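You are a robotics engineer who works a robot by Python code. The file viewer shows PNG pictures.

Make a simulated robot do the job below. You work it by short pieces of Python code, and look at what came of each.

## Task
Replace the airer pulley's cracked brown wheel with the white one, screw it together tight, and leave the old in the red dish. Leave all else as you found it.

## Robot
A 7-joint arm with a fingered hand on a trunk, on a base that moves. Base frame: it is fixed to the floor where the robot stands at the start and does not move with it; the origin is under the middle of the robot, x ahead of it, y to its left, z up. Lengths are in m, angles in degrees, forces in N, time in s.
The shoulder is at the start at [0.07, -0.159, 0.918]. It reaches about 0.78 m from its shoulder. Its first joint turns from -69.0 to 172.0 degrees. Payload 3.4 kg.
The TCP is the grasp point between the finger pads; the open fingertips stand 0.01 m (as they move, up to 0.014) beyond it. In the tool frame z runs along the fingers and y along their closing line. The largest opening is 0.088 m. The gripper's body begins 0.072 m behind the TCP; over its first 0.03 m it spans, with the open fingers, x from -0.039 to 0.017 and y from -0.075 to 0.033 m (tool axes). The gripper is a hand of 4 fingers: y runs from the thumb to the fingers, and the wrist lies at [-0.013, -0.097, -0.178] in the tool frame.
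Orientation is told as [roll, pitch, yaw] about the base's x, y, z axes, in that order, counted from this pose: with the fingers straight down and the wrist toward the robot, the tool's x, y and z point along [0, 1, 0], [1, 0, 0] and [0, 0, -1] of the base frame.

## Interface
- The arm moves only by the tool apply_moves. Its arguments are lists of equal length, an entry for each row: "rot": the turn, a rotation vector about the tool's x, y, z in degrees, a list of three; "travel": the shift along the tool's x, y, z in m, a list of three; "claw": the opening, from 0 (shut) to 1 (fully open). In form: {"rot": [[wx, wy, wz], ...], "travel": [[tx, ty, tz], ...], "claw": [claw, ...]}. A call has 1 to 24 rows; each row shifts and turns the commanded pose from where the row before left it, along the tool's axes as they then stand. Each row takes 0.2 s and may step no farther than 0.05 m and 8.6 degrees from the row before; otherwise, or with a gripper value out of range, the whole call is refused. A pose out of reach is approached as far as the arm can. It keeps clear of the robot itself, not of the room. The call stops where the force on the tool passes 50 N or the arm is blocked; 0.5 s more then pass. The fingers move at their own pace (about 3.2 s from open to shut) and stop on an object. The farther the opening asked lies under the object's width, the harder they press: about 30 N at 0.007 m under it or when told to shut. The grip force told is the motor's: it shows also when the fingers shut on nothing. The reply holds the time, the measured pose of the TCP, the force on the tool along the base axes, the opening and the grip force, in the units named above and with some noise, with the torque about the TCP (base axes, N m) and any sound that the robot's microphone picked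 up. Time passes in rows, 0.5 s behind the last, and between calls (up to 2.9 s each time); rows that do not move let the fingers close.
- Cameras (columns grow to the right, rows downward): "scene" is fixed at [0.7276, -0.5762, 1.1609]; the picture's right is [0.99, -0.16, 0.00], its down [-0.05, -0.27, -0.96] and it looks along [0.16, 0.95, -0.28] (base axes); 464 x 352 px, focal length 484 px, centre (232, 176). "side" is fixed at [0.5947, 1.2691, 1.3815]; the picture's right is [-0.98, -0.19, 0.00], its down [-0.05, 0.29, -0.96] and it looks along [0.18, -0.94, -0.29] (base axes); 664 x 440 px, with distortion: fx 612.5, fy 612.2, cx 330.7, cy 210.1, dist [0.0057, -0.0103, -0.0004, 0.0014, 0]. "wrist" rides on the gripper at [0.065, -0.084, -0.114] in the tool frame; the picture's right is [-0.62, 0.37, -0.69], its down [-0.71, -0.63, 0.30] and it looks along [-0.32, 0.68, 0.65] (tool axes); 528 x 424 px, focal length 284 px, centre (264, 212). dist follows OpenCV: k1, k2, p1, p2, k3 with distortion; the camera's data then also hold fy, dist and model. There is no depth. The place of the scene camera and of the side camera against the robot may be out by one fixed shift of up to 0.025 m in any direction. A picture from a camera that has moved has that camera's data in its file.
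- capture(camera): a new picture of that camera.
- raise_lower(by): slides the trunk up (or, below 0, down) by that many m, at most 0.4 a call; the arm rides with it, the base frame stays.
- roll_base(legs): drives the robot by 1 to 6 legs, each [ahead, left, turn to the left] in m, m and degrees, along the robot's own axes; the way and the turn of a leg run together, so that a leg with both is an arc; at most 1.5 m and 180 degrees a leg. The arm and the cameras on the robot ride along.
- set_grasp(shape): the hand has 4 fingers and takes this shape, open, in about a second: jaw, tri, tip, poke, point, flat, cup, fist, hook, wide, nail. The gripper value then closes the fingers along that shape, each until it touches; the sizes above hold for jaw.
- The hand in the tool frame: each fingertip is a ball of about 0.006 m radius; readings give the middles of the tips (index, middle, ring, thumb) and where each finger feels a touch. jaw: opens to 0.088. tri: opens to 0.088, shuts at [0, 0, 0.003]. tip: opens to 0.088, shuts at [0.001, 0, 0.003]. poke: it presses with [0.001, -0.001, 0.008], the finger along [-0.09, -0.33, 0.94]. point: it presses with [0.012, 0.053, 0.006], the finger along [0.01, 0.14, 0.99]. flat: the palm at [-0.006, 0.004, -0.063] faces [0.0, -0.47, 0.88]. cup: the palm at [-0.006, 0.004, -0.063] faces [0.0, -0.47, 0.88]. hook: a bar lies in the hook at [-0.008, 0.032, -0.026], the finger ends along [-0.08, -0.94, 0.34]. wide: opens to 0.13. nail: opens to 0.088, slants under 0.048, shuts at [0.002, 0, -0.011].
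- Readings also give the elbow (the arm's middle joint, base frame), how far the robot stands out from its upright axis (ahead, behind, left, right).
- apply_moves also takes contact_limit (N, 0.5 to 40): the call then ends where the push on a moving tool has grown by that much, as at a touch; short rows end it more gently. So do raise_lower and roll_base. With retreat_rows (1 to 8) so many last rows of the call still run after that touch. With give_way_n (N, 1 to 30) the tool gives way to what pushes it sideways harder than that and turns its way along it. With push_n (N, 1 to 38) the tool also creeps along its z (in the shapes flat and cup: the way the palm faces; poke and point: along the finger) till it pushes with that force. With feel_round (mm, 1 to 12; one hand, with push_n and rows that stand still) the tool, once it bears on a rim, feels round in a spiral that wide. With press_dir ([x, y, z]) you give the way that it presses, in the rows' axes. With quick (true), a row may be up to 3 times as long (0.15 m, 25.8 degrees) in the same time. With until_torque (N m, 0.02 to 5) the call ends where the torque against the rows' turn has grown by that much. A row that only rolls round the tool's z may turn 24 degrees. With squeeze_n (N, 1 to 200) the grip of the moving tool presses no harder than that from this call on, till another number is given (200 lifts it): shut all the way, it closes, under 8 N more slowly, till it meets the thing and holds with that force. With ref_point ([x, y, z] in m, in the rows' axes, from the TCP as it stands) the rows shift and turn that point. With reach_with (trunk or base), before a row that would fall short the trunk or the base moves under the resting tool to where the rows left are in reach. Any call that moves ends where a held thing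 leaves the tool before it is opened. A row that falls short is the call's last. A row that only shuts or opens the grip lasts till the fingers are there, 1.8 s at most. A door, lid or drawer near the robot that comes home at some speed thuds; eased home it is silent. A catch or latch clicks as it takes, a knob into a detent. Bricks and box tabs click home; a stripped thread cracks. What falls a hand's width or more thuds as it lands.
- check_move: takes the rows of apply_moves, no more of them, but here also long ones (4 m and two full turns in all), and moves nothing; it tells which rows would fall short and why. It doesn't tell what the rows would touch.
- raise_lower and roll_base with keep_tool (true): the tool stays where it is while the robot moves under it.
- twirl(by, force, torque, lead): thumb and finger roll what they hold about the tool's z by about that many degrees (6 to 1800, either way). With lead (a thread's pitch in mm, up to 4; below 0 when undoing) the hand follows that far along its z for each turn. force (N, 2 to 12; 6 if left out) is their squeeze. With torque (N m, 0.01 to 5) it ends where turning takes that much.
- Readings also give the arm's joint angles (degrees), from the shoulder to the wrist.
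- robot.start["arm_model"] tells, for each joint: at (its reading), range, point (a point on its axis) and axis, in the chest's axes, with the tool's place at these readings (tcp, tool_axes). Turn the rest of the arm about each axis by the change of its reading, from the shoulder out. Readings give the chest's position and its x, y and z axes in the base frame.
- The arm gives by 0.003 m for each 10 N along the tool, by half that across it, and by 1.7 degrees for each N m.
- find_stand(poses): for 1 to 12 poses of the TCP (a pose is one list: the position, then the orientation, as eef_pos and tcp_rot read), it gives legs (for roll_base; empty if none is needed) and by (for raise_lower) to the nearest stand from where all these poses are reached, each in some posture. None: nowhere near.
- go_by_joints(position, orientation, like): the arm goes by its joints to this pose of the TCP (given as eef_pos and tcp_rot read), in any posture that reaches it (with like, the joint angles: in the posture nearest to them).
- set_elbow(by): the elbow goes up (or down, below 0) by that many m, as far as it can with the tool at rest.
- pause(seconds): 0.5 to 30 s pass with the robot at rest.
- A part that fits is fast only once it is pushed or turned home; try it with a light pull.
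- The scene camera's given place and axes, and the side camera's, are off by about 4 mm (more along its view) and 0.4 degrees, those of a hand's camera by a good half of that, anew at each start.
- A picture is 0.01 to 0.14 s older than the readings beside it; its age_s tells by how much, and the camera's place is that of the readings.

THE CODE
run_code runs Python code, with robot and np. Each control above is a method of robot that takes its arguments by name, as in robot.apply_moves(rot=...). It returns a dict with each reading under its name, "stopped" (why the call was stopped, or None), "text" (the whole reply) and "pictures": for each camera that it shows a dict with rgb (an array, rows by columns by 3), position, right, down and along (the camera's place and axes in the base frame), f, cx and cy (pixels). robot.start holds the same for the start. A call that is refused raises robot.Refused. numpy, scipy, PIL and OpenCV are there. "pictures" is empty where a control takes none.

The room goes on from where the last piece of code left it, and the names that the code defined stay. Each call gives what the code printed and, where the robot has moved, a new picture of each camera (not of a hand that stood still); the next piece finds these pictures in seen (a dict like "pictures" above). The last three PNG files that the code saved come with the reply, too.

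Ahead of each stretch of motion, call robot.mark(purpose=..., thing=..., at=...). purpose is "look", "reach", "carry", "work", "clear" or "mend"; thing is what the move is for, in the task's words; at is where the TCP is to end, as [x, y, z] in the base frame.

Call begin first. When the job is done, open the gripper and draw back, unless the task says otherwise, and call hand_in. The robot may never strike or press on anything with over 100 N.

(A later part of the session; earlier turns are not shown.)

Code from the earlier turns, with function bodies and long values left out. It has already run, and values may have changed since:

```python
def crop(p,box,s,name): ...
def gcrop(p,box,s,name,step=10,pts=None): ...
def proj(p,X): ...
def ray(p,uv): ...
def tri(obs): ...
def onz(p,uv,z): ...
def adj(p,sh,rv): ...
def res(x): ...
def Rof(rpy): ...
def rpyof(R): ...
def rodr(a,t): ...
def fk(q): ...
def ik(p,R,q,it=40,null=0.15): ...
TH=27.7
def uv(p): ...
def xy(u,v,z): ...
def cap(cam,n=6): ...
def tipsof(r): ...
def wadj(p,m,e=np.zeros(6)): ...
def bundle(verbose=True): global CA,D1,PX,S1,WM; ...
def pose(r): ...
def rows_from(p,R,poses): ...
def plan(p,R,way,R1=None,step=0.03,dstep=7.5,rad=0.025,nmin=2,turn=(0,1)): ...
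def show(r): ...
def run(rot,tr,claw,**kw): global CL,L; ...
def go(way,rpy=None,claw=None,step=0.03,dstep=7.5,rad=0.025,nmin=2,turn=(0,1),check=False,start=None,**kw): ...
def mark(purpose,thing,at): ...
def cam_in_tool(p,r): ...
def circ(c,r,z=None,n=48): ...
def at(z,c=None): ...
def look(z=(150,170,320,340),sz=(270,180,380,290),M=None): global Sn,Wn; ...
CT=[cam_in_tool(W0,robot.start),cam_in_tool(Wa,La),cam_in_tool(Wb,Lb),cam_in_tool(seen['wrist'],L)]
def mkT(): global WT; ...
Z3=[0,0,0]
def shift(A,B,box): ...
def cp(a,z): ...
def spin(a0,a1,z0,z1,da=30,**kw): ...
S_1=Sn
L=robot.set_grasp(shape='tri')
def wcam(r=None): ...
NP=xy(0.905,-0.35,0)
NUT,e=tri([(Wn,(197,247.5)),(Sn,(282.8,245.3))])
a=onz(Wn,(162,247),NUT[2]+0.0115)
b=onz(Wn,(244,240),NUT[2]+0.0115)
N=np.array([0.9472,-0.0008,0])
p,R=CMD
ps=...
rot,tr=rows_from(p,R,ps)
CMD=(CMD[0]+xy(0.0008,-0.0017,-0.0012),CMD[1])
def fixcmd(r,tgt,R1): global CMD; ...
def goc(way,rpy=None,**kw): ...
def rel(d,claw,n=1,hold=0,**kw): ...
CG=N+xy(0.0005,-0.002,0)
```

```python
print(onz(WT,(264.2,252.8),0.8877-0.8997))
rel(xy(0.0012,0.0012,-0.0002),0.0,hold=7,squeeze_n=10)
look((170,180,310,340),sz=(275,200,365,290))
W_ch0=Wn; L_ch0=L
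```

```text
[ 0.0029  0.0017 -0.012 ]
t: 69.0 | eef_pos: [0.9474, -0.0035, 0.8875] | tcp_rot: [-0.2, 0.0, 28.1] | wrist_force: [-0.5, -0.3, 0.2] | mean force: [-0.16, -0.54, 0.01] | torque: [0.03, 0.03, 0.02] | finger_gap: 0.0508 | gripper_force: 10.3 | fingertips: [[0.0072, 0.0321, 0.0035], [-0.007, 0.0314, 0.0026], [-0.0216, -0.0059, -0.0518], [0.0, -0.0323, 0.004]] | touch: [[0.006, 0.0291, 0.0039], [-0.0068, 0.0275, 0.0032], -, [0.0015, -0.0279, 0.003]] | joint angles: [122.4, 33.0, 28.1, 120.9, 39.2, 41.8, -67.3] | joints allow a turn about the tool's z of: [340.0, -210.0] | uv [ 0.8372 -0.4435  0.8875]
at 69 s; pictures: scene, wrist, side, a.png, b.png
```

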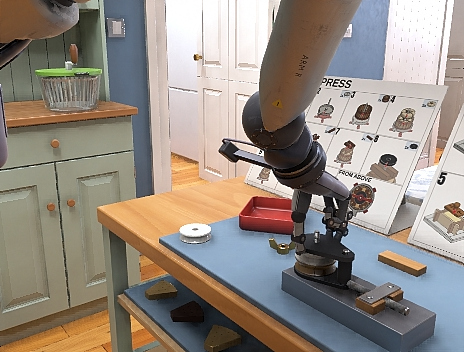

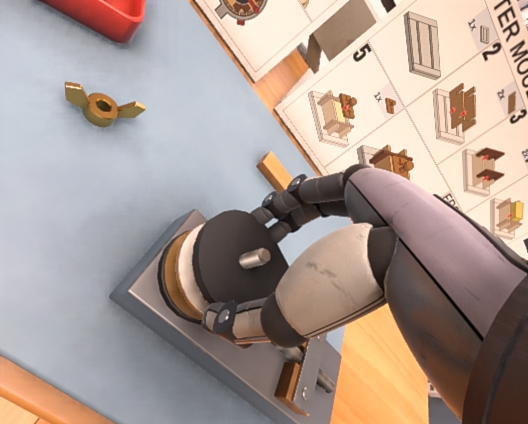

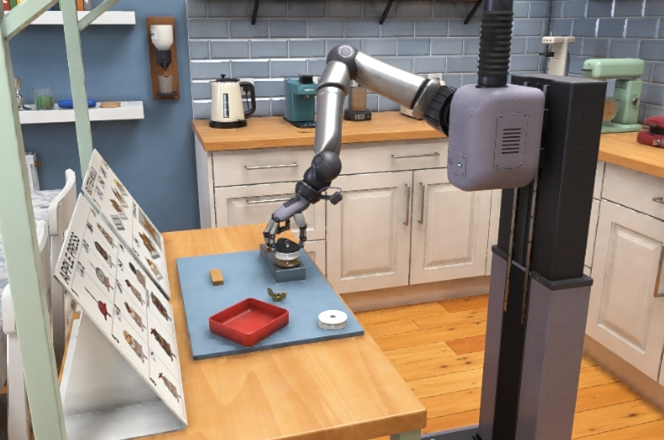

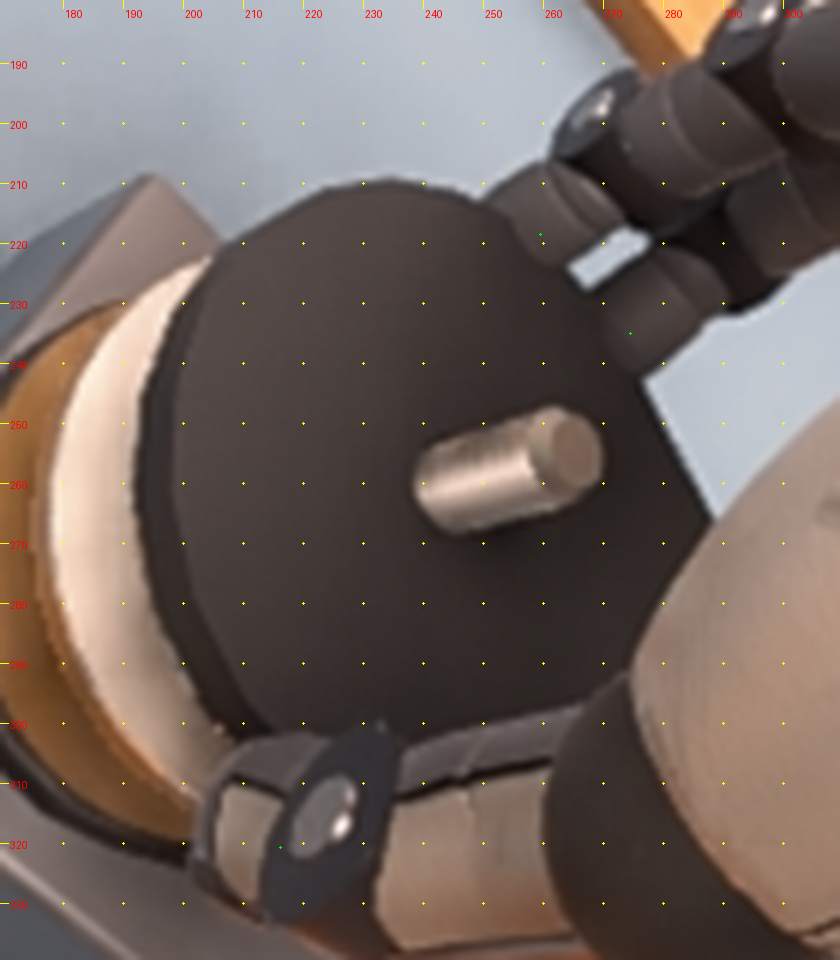

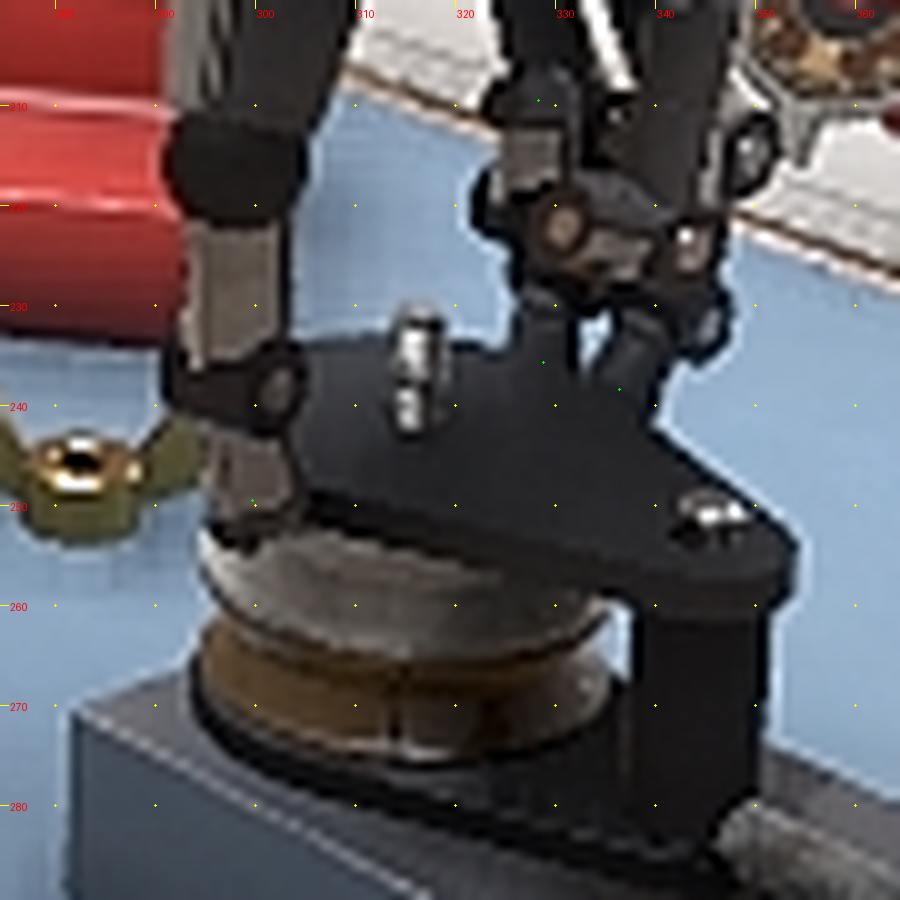

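```python
mark('carry','top cheek',at(0.911,CG))
rel([0,0,0.024],0.0,n=8,contact_limit=4.5)
look((150,180,310,340),sz=(275,185,365,275))
```

```text
t: 71.1 | eef_pos: [0.9478, -0.0016, 0.9127] | tcp_rot: [-0.1, 0.0, 28.1] | wrist_force: [0.5, -0.4, -1.7] | torque: [0.02, 0.02, -0.01] | finger_gap: 0.0513 | gripper_force: 10.0 | fingertips: [[0.0072, 0.0321, 0.0035], [-0.0072, 0.0323, 0.003], [-0.0213, -0.0036, -0.0549], [-0.0002, -0.0312, 0.0027]] | touch: [[0.006, 0.0291, 0.0038], [-0.0068, 0.0282, 0.0025], -, [0.0005, -0.027, 0.0028]] | joint angles: [127.9, 32.5, 27.2, 122.5, 44.5, 40.4, -69.9] | joints allow a turn about the tool's z of: [340.0, -220.0] | uv [ 0.8384 -0.442   0.9127]
at 71 s; pictures: scene, wrist, side, a.png, b.png
```

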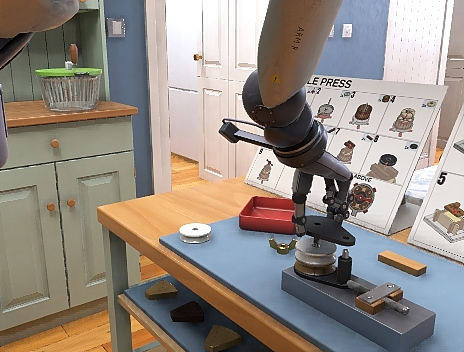

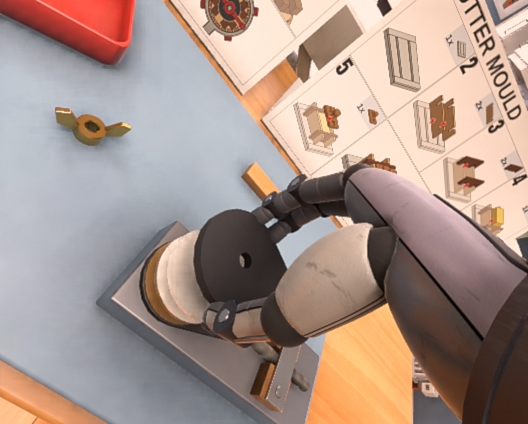

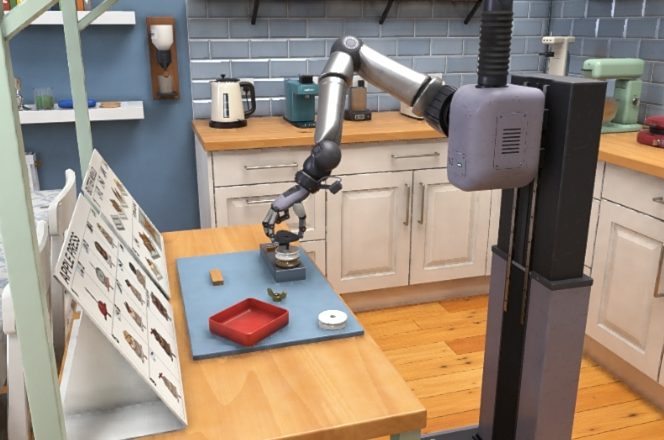

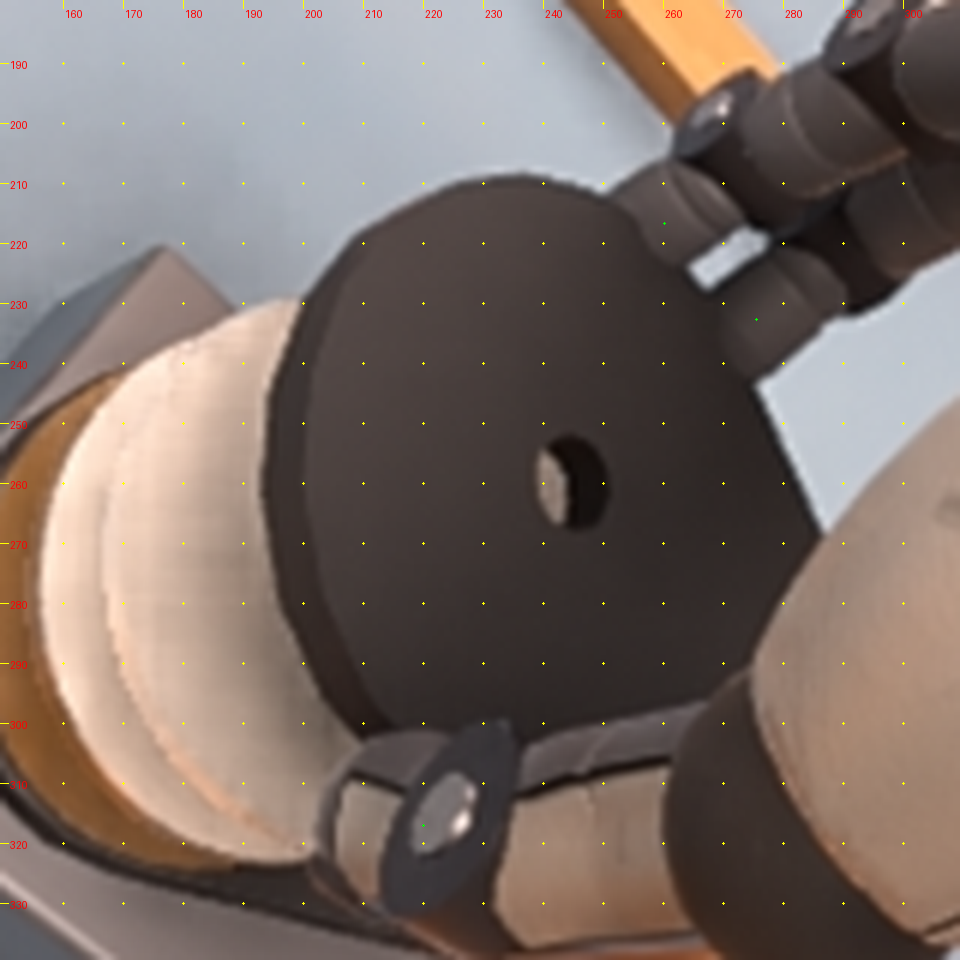

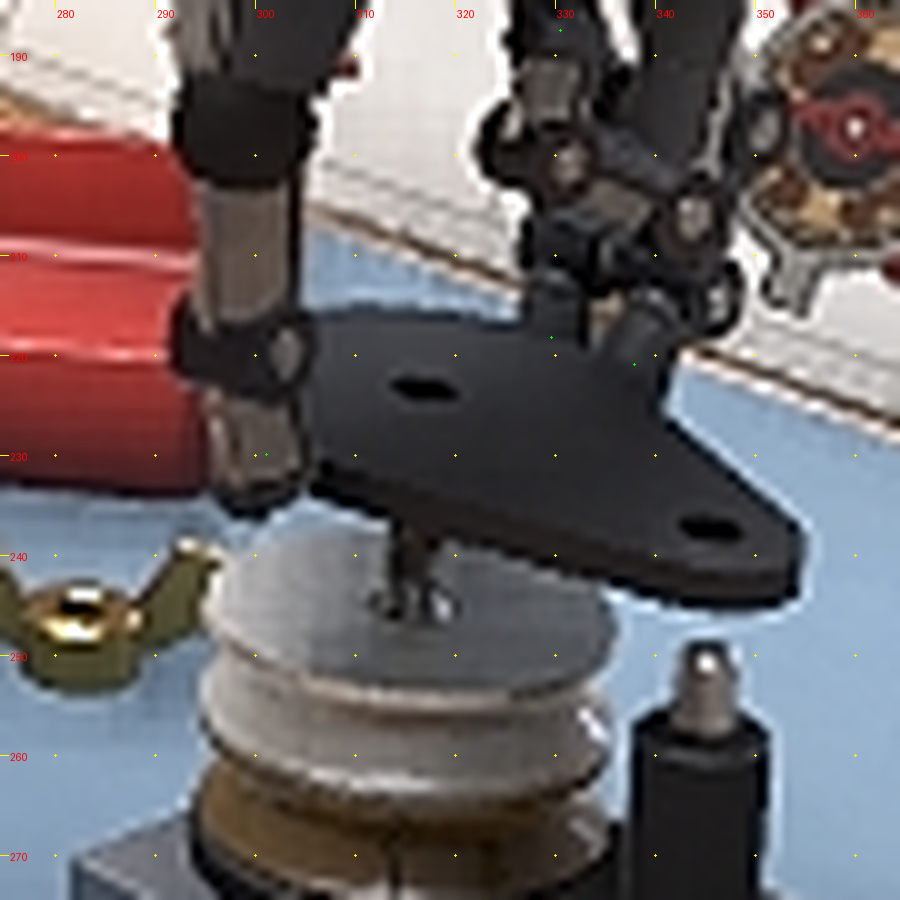

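```python
CP=xy(0.9995,-0.456,0)
mark('carry','top cheek',at(0.83,CP))
r=goc([at(0.925,CG),at(0.915,CP),at(0.843,CP)],step=0.025,rad=0.035)
if not r['stopped']:
    goc([at(0.827,CP)],step=0.003,contact_limit=2.5)
look((150,180,310,340),sz=(360,200,450,290))
```

```text
t: 74.4 | eef_pos: [1.0959, 0.0608, 0.8429] | tcp_rot: [-0.2, 0.1, 28.1] | wrist_force: [0.4, -0.6, -2.0] | torque: [0.0, -0.01, 0.02] | finger_gap: 0.0513 | gripper_force: 9.6 | fingertips: [[0.0072, 0.0321, 0.0035], [-0.0072, 0.0323, 0.003], [-0.0213, -0.0036, -0.0549], [-0.0002, -0.0312, 0.0027]] | touch: [[0.0062, 0.0294, 0.0036], [-0.0072, 0.0275, 0.003], -, [0.001, -0.0267, 0.003]] | joint angles: [105.3, 14.1, 24.0, 72.1, 77.3, 17.0, -99.8] | joints allow a turn about the tool's z of: [80.0, 0.0] | uv [ 0.9986 -0.4556  0.8429]
   err uv [-0.0009  0.0004 -0.0001]
t: 76.5 | eef_pos: [1.0969, 0.0576, 0.8311] | tcp_rot: [-0.2, 0.1, 28.1] | wrist_force: [0.4, 0.2, -0.2] | torque: [0.01, 0.04, -0.01] | finger_gap: 0.0513 | gripper_force: 9.7 | fingertips: [[0.0072, 0.0321, 0.0035], [-0.0074, 0.0316, 0.0033], [-0.0213, -0.0036, -0.0549], [-0.0002, -0.0312, 0.0027]] | touch: [[0.0057, 0.0291, 0.0041], [-0.0066, 0.0275, 0.003], -, [0.0004, -0.0272, 0.0033]] | joint angles: [103.4, 13.8, 23.9, 70.7, 75.2, 16.4, -97.9] | joints allow a turn about the tool's z of: [80.0, -10.0] | stopped in row 8: the force on the tool changed by as much as was asked; the commanded pose now lies on the row's line, as far along as the tool got | uv [ 0.998  -0.4589  0.8311]
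   err uv [-0.0015 -0.0029  0.    ]
at 76 s; pictures: scene, wrist, side, a.png, b.png
```

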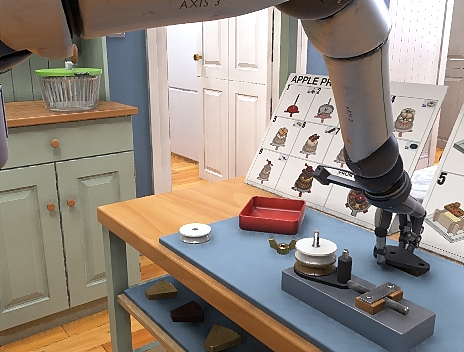

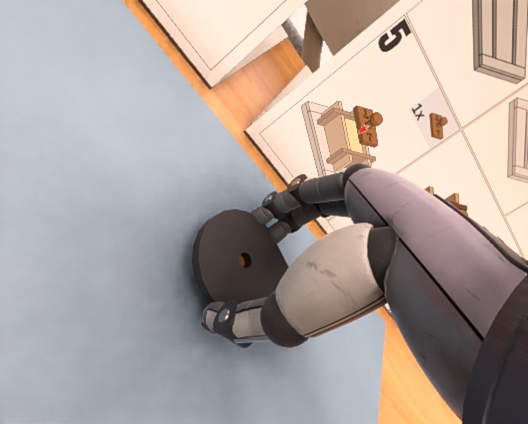

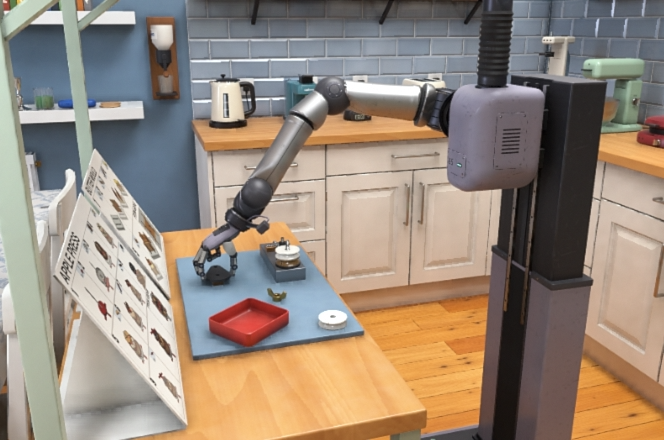

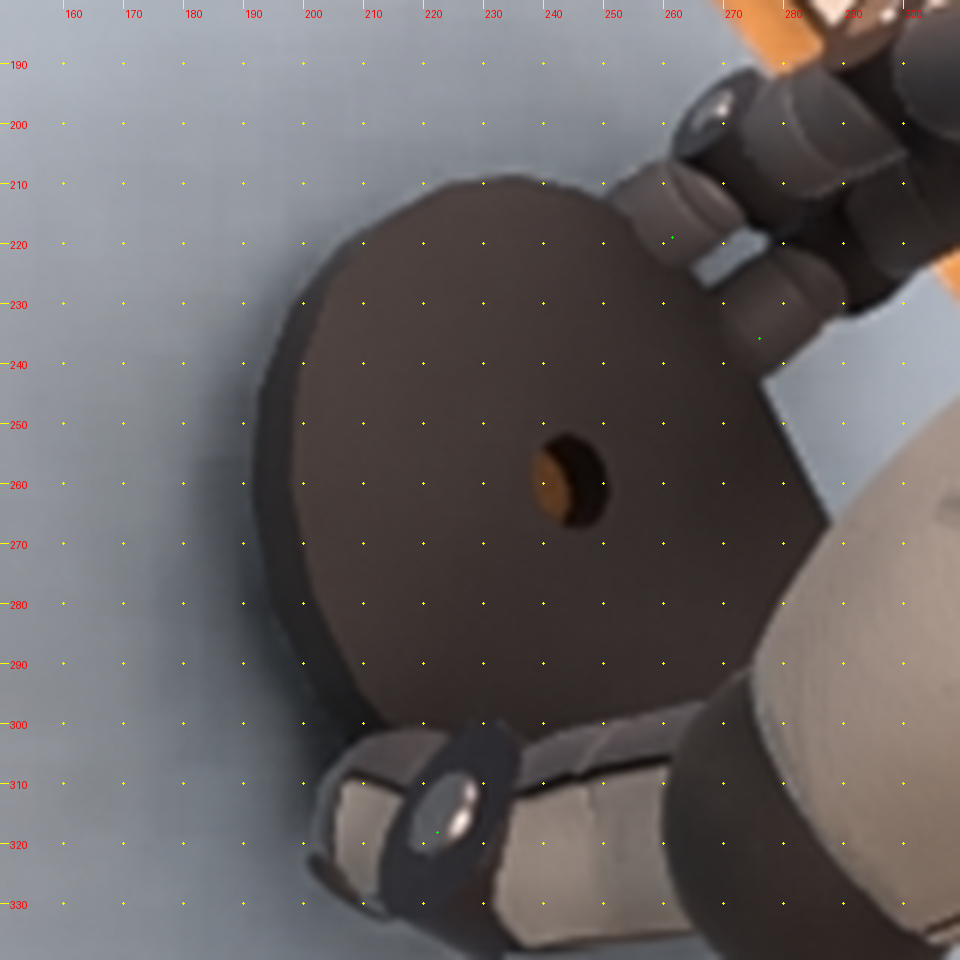

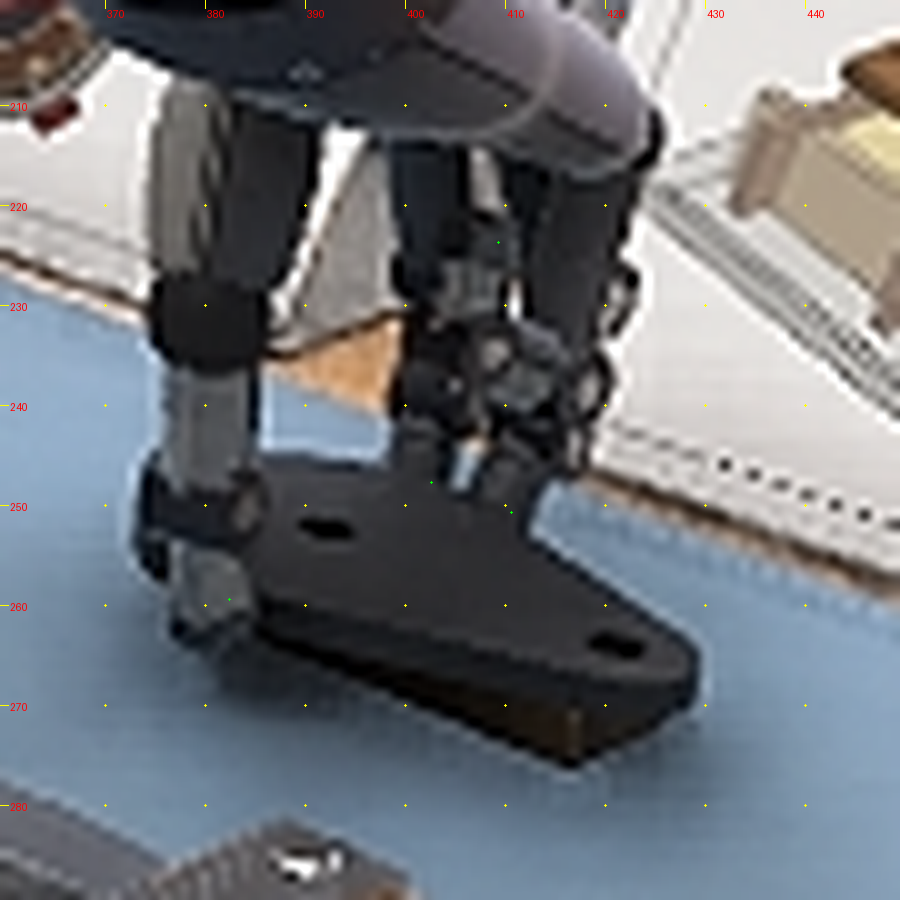

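```python
L_chp=L; W_chp=Wn
def route(way,claws,rpy=None,pre=0,preclaw=None,post=0,step=0.025,rad=0.03,dstep=7.5,turn=(0,1),**kw):
    p,R=CMD; R1=R if rpy is None else Rof(rpy)
    ps=plan(p,R,way,R1,step=step,rad=rad,dstep=dstep,turn=turn); rot,tr=rows_from(p,R,ps)
    cl=[claws(q[0],i/len(ps)) if callable(claws) else claws for i,q in enumerate(ps)]
    r=run([Z3]*pre+rot+[Z3]*post,[Z3]*pre+tr+[Z3]*post,[cl[0] if preclaw is None else preclaw]*pre+cl+[cl[-1]]*post,**kw)
    fixcmd(r,way[-1],R1); print('   err uv',uv(np.array(r['eef_pos'])-CMD[0])); return r
mark('clear','top cheek',at(0.831,CP))
rel(Z3,0.8,hold=3)
mark('reach','pale upper wheel',at(0.9))
route([at(0.925,CP),at(0.935),at(0.90)],0.8,step=0.028,rad=0.035)
look((150,180,310,340),sz=(275,200,365,290),M=np.vstack([circ(N,0.0275,0.8812),at(0.8997)]))
```

```text
t: 78.2 | eef_pos: [1.096, 0.0591, 0.8302] | tcp_rot: [-0.2, 0.0, 28.1] | wrist_force: [-0.3, 0.3, -0.4] | mean force: [-0.02, 0.01, -0.01] | torque: [-0.02, -0.04, 0.03] | finger_gap: 0.0712 | gripper_force: 0.1 | fingertips: [[0.0066, 0.0406, 0.0045], [-0.0069, 0.0409, 0.0027], [-0.0208, -0.0059, -0.0472], [0.0004, -0.0422, 0.0034]] | joint angles: [103.5, 13.8, 24.0, 70.9, 74.6, 16.5, -97.3] | joints allow a turn about the tool's z of: [80.0, -10.0] | uv [ 0.9979 -0.4571  0.8302]
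t: 82.0 | eef_pos: [0.9473, -0.0012, 0.8994] | tcp_rot: [-0.2, 0.0, 28.1] | wrist_force: [-0.3, -2.0, -1.0] | torque: [-0.02, -0.05, 0.04] | finger_gap: 0.0712 | gripper_force: 0.0 | fingertips: [[0.0066, 0.0406, 0.0045], [-0.0069, 0.0409, 0.0027], [-0.0208, -0.0059, -0.0472], [0.0004, -0.0422, 0.0034]] | joint angles: [126.1, 30.9, 26.3, 121.8, 41.4, 40.1, -66.3] | joints allow a turn about the tool's z of: [340.0, -220.0] | uv [ 0.8382 -0.4414  0.8994]
   err uv [-0.0001 -0.0004 -0.0006]
at 82 s; pictures: scene, wrist, side, a.png, b.png
```

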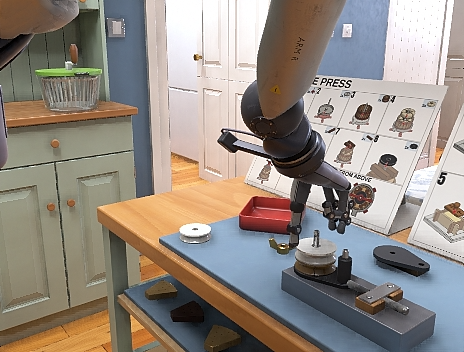

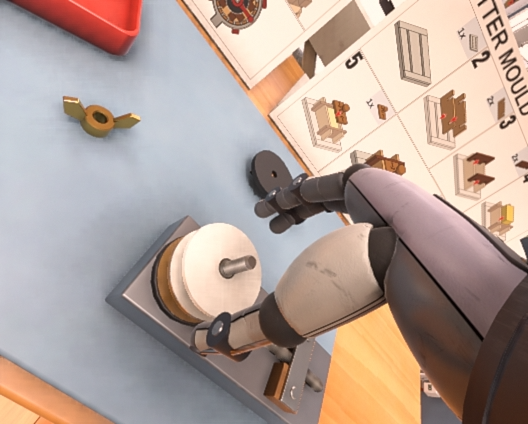

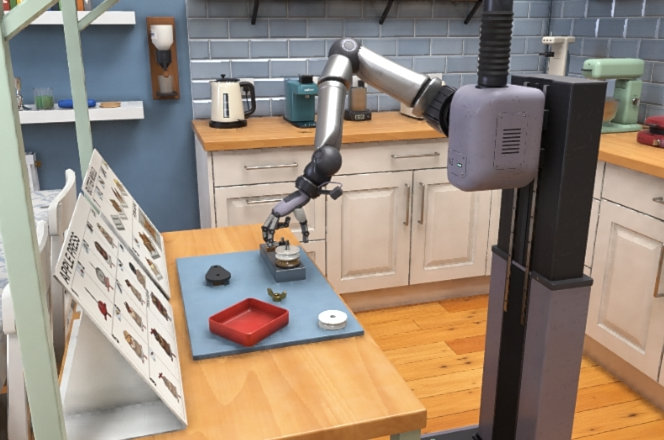

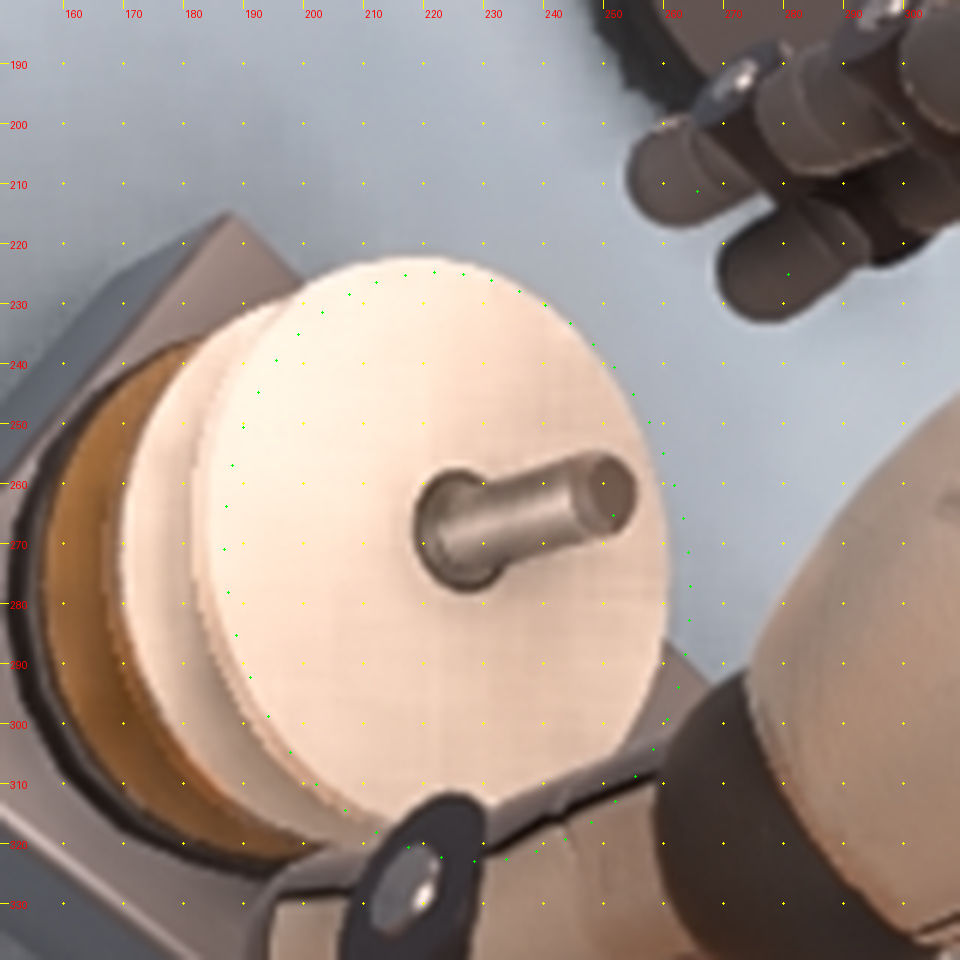

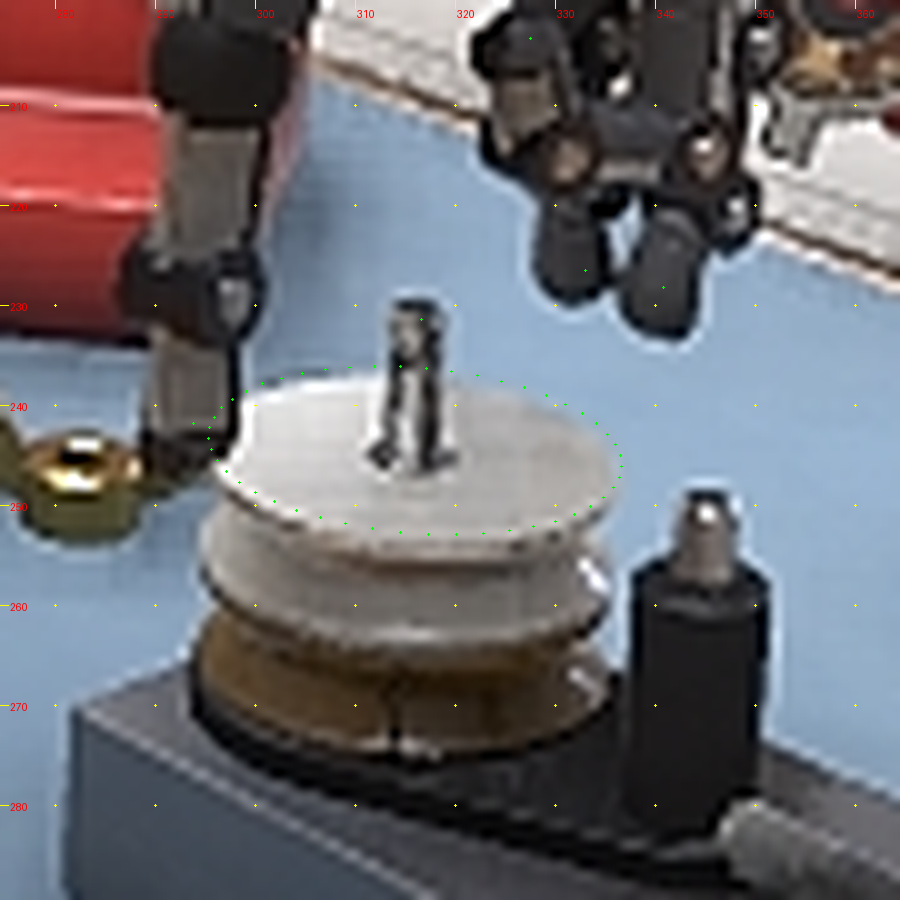

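```python
CT.append(cam_in_tool(cap('wrist',1),L)); mkT()
s=onz(WT,(250.3,261.6),-0.0003); print(s, shift(S_1,Sn,(276,262,310,300)),shift(S_1,Sn,(385,300,445,350)))
WG=np.array(L['eef_pos'])+CMD[1]@np.array([s[0]*0.7,s[1]*0.7,0]); print(uv(WG))
mark('reach','pale upper wheel',at(0.8755,WG))
r=goc([at(0.8755,WG)],claw=0.78,step=0.005,contact_limit=3)
if not r['stopped']:
    rel(Z3,0.0,hold=7,squeeze_n=8)
look((170,180,330,340),sz=(275,200,365,290))
```

```text
[ 0.0011  0.0005 -0.0003] (0.991, array([-0.2593, -0.191 ])) (0.988, array([-0.5507, -0.3062]))
[ 0.8385 -0.4406  0.8994]
t: 83.9 | eef_pos: [0.946, -0.0, 0.8745] | tcp_rot: [-0.2, 0.0, 28.1] | wrist_force: [0.2, -0.4, -1.1] | torque: [-0.01, -0.02, 0.04] | finger_gap: 0.068 | gripper_force: 0.1 | fingertips: [[0.0071, 0.0414, 0.0033], [-0.0077, 0.0399, 0.0027], [-0.0208, -0.0059, -0.0472], [-0.0002, -0.0406, 0.0015]] | joint angles: [121.0, 30.9, 26.9, 120.2, 36.3, 41.5, -63.2] | joints allow a turn about the tool's z of: [340.0, -210.0] | uv [ 0.8376 -0.4397  0.8745]
   err uv [-0.0009  0.0009 -0.001 ]
t: 86.4 | eef_pos: [0.9461, -0.0, 0.8742] | tcp_rot: [-0.2, 0.0, 28.1] | wrist_force: [0.4, 1.1, 1.1] | mean force: [0.52, 0.06, 0.1] | torque: [-0.02, 0.0, -0.02] | finger_gap: 0.0499 | gripper_force: 8.2 | fingertips: [[0.0085, 0.0323, 0.0037], [-0.0065, 0.0328, 0.0034], [-0.0207, -0.0051, -0.0542], [-0.0001, -0.0296, 0.0018]] | touch: [[0.0064, 0.0281, 0.0036], [-0.0062, 0.0285, 0.0037], -, [-0.0002, -0.026, 0.0015]] | joint angles: [121.0, 30.9, 26.9, 120.2, 36.3, 41.5, -63.2] | joints allow a turn about the tool's z of: [340.0, -210.0] | uv [ 0.8377 -0.4398  0.8742]
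at 86 s; pictures: scene, wrist, side, a.png, b.png
```

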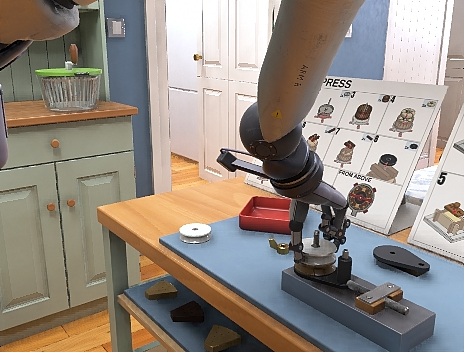

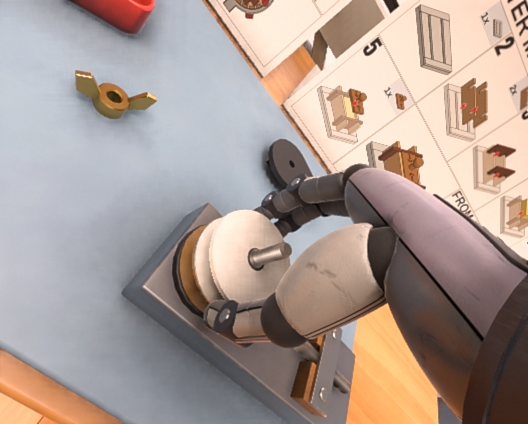

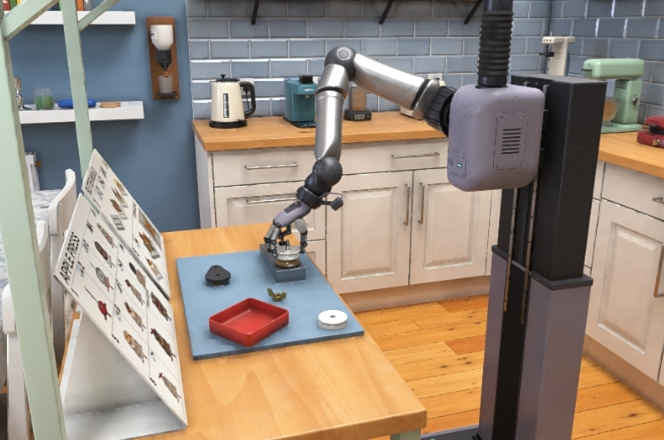

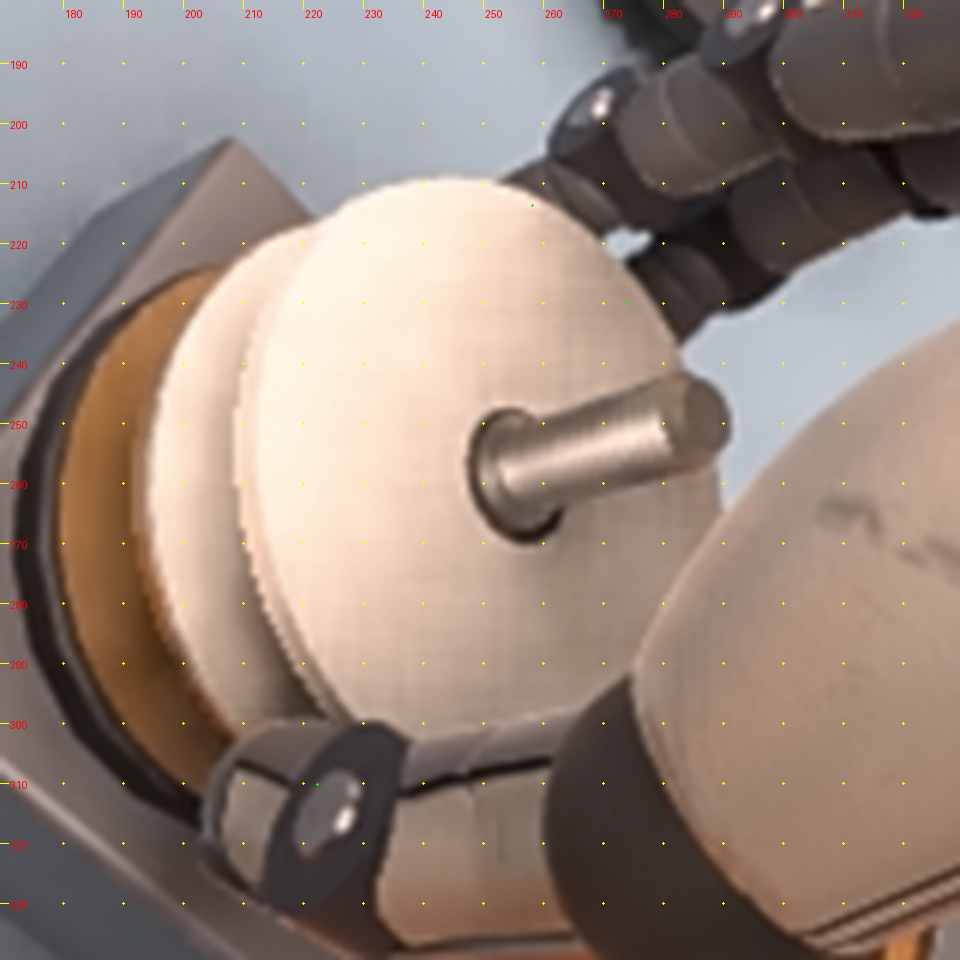

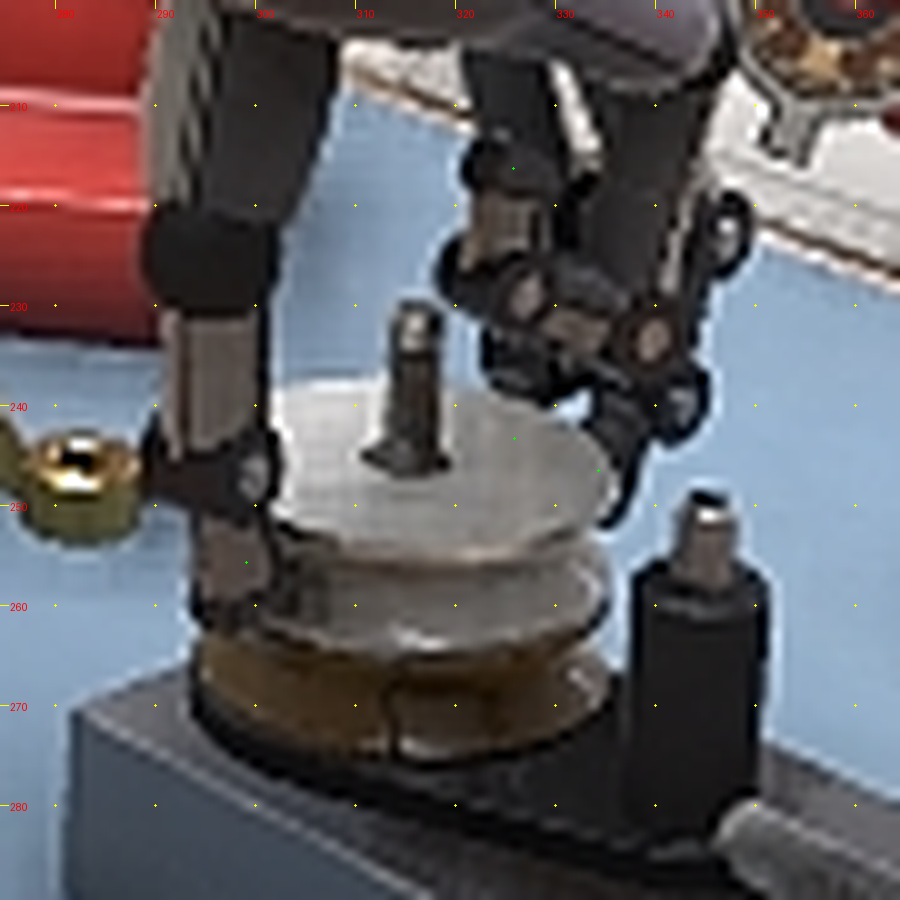

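```python
W_up0=Wn; L_up0=L; CMD_up0=CMD
mark('carry','pale upper wheel',at(0.92,WG))
rel([0,0,0.044],0.0,n=10,contact_limit=4.5)
look((150,180,310,340),sz=(275,185,365,275))
W_up1=Wn; L_up1=L; S_up1=Sn
```

```text
t: 89.1 | eef_pos: [0.9454, 0.0, 0.9185] | tcp_rot: [-0.2, 0.1, 28.1] | wrist_force: [0.5, 0.1, -2.6] | torque: [-0.01, 0.04, 0.0] | finger_gap: 0.0499 | gripper_force: 9.0 | fingertips: [[0.0085, 0.0323, 0.0037], [-0.0065, 0.0328, 0.0034], [-0.0208, -0.004, -0.0546], [-0.0001, -0.0296, 0.0018]] | touch: [[0.0074, 0.0278, 0.0031], [-0.0065, 0.0283, 0.0027], -, [0.0009, -0.0258, 0.0023]] | joint angles: [130.4, 30.7, 25.7, 123.3, 45.5, 39.1, -68.6] | joints allow a turn about the tool's z of: [340.0, -220.0] | uv [ 0.8371 -0.4395  0.9185]
at 89 s; pictures: scene, wrist, side, a.png, b.png
```

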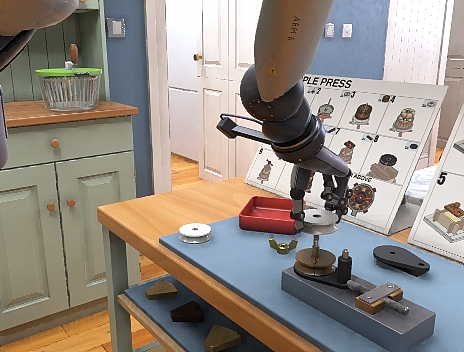

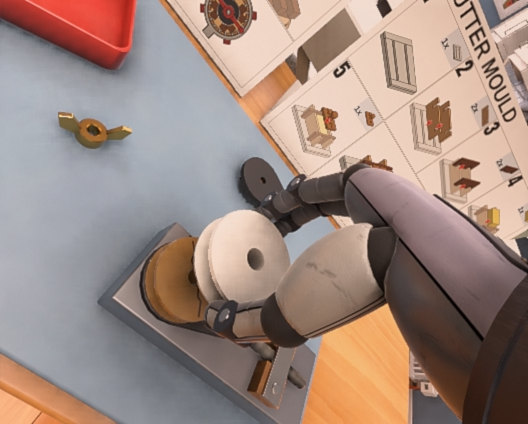

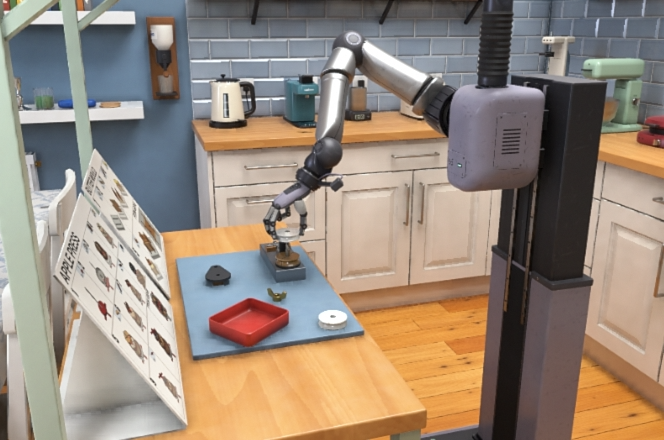

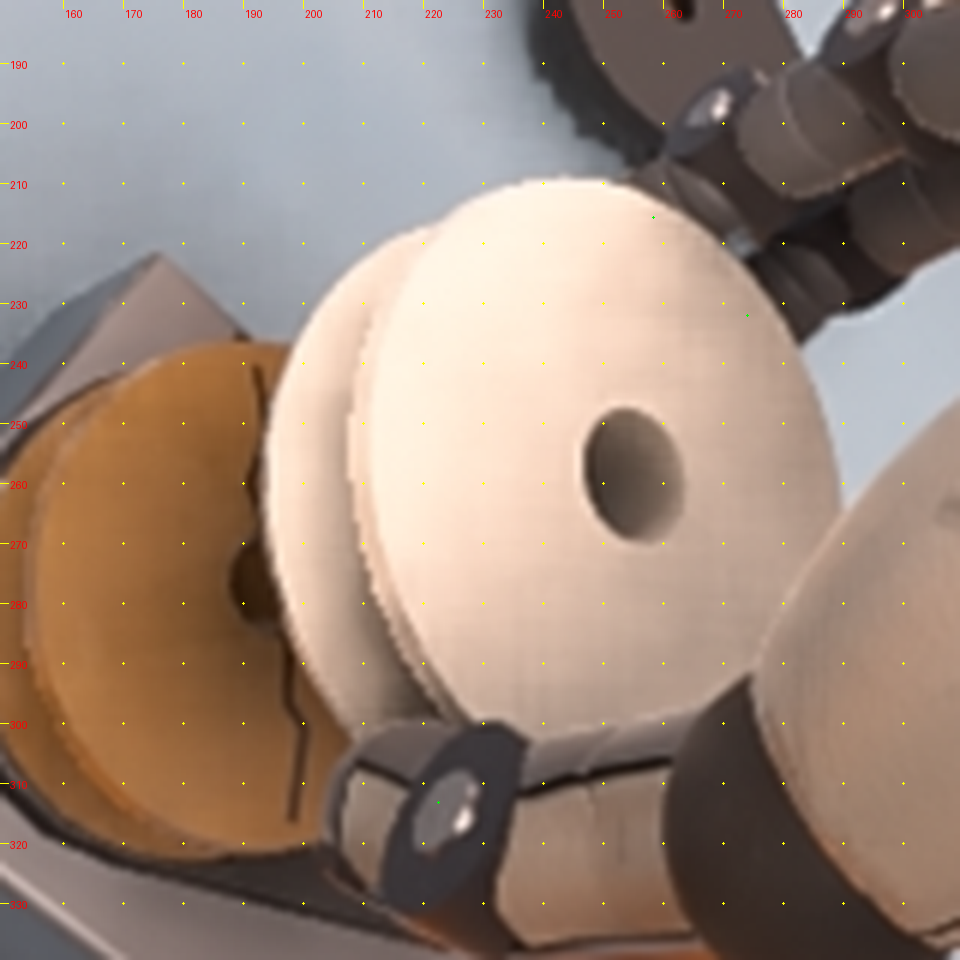

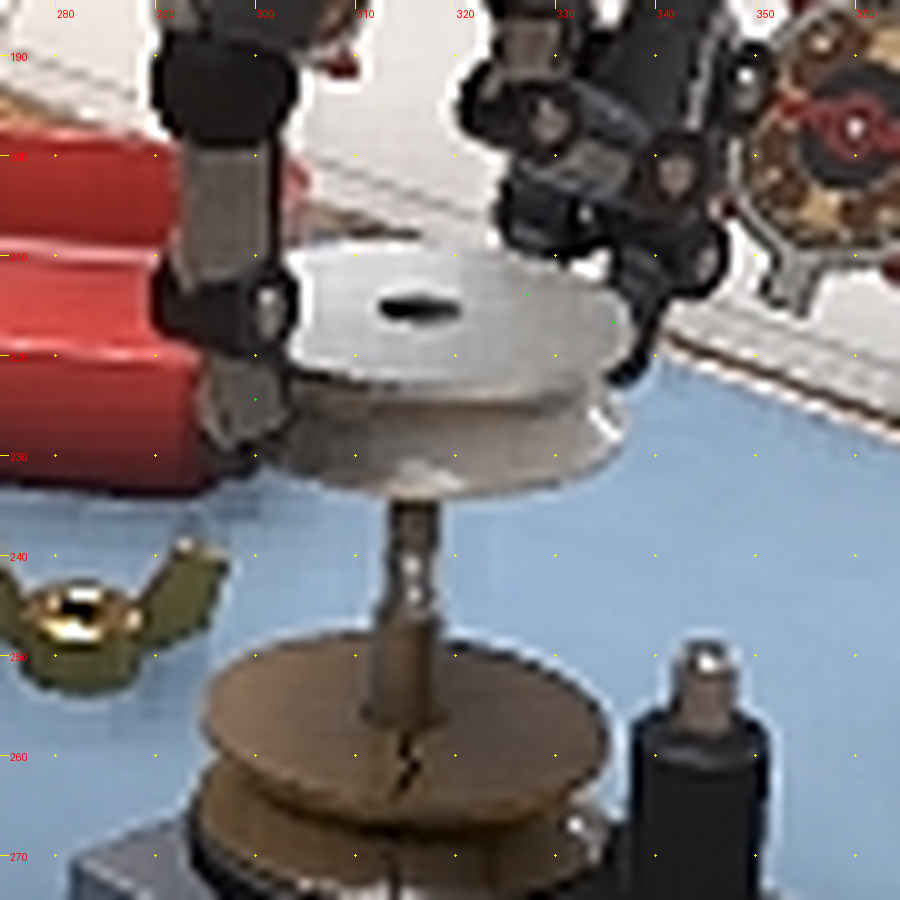

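```python
UP=xy(0.802,-0.345,0)
mark('carry','pale upper wheel',at(0.822,UP))
r=route([at(0.926,WG),at(0.918,UP),at(0.833,UP)],0.0,step=0.025,rad=0.03)
if not r['stopped']:
    goc([at(0.818,UP)],step=0.003,contact_limit=2.5)
look((150,180,310,340),sz=(200,200,310,300))
```

```text
t: 91.4 | eef_pos: [0.8687, 0.0648, 0.8324] | tcp_rot: [-0.2, 0.1, 28.1] | wrist_force: [-0.7, -0.2, -0.5] | torque: [-0.02, -0.01, -0.01] | finger_gap: 0.05 | gripper_force: 8.5 | fingertips: [[0.0085, 0.0323, 0.0037], [-0.0065, 0.0328, 0.0034], [-0.0208, -0.004, -0.0546], [-0.0001, -0.0296, 0.0018]] | touch: [[0.007, 0.0288, 0.0041], [-0.0055, 0.0282, 0.0028], -, [-0.0004, -0.0262, 0.002]] | joint angles: [109.7, 13.5, 35.0, 118.5, 36.6, 53.7, -48.6] | joints allow a turn about the tool's z of: [320.0, -230.0] | uv [ 0.7993 -0.3464  0.8324]
   err uv [-0.0027 -0.0014 -0.0006]
t: 93.2 | eef_pos: [0.8697, 0.0661, 0.8224] | tcp_rot: [-0.2, 0.0, 28.1] | wrist_force: [0.0, 0.3, 0.2] | torque: [-0.01, -0.05, 0.03] | finger_gap: 0.05 | gripper_force: 7.7 | fingertips: [[0.0085, 0.0323, 0.0037], [-0.0065, 0.0328, 0.0034], [-0.0208, -0.004, -0.0546], [-0.0001, -0.0296, 0.0018]] | touch: [[0.0077, 0.0279, 0.0042], [-0.0059, 0.029, 0.0021], -, [0.0003, -0.0267, 0.0024]] | joint angles: [108.0, 13.0, 34.5, 117.2, 35.2, 53.7, -47.9] | joints allow a turn about the tool's z of: [280.0, -230.0] | stopped in row 7: the force on the tool changed by as much as was asked; the commanded pose now lies on the row's line, as far along as the tool got | uv [ 0.8008 -0.3457  0.8224]
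   err uv [-0.0012 -0.0007  0.    ]
at 93 s; pictures: scene, wrist, side, a.png, b.png
```

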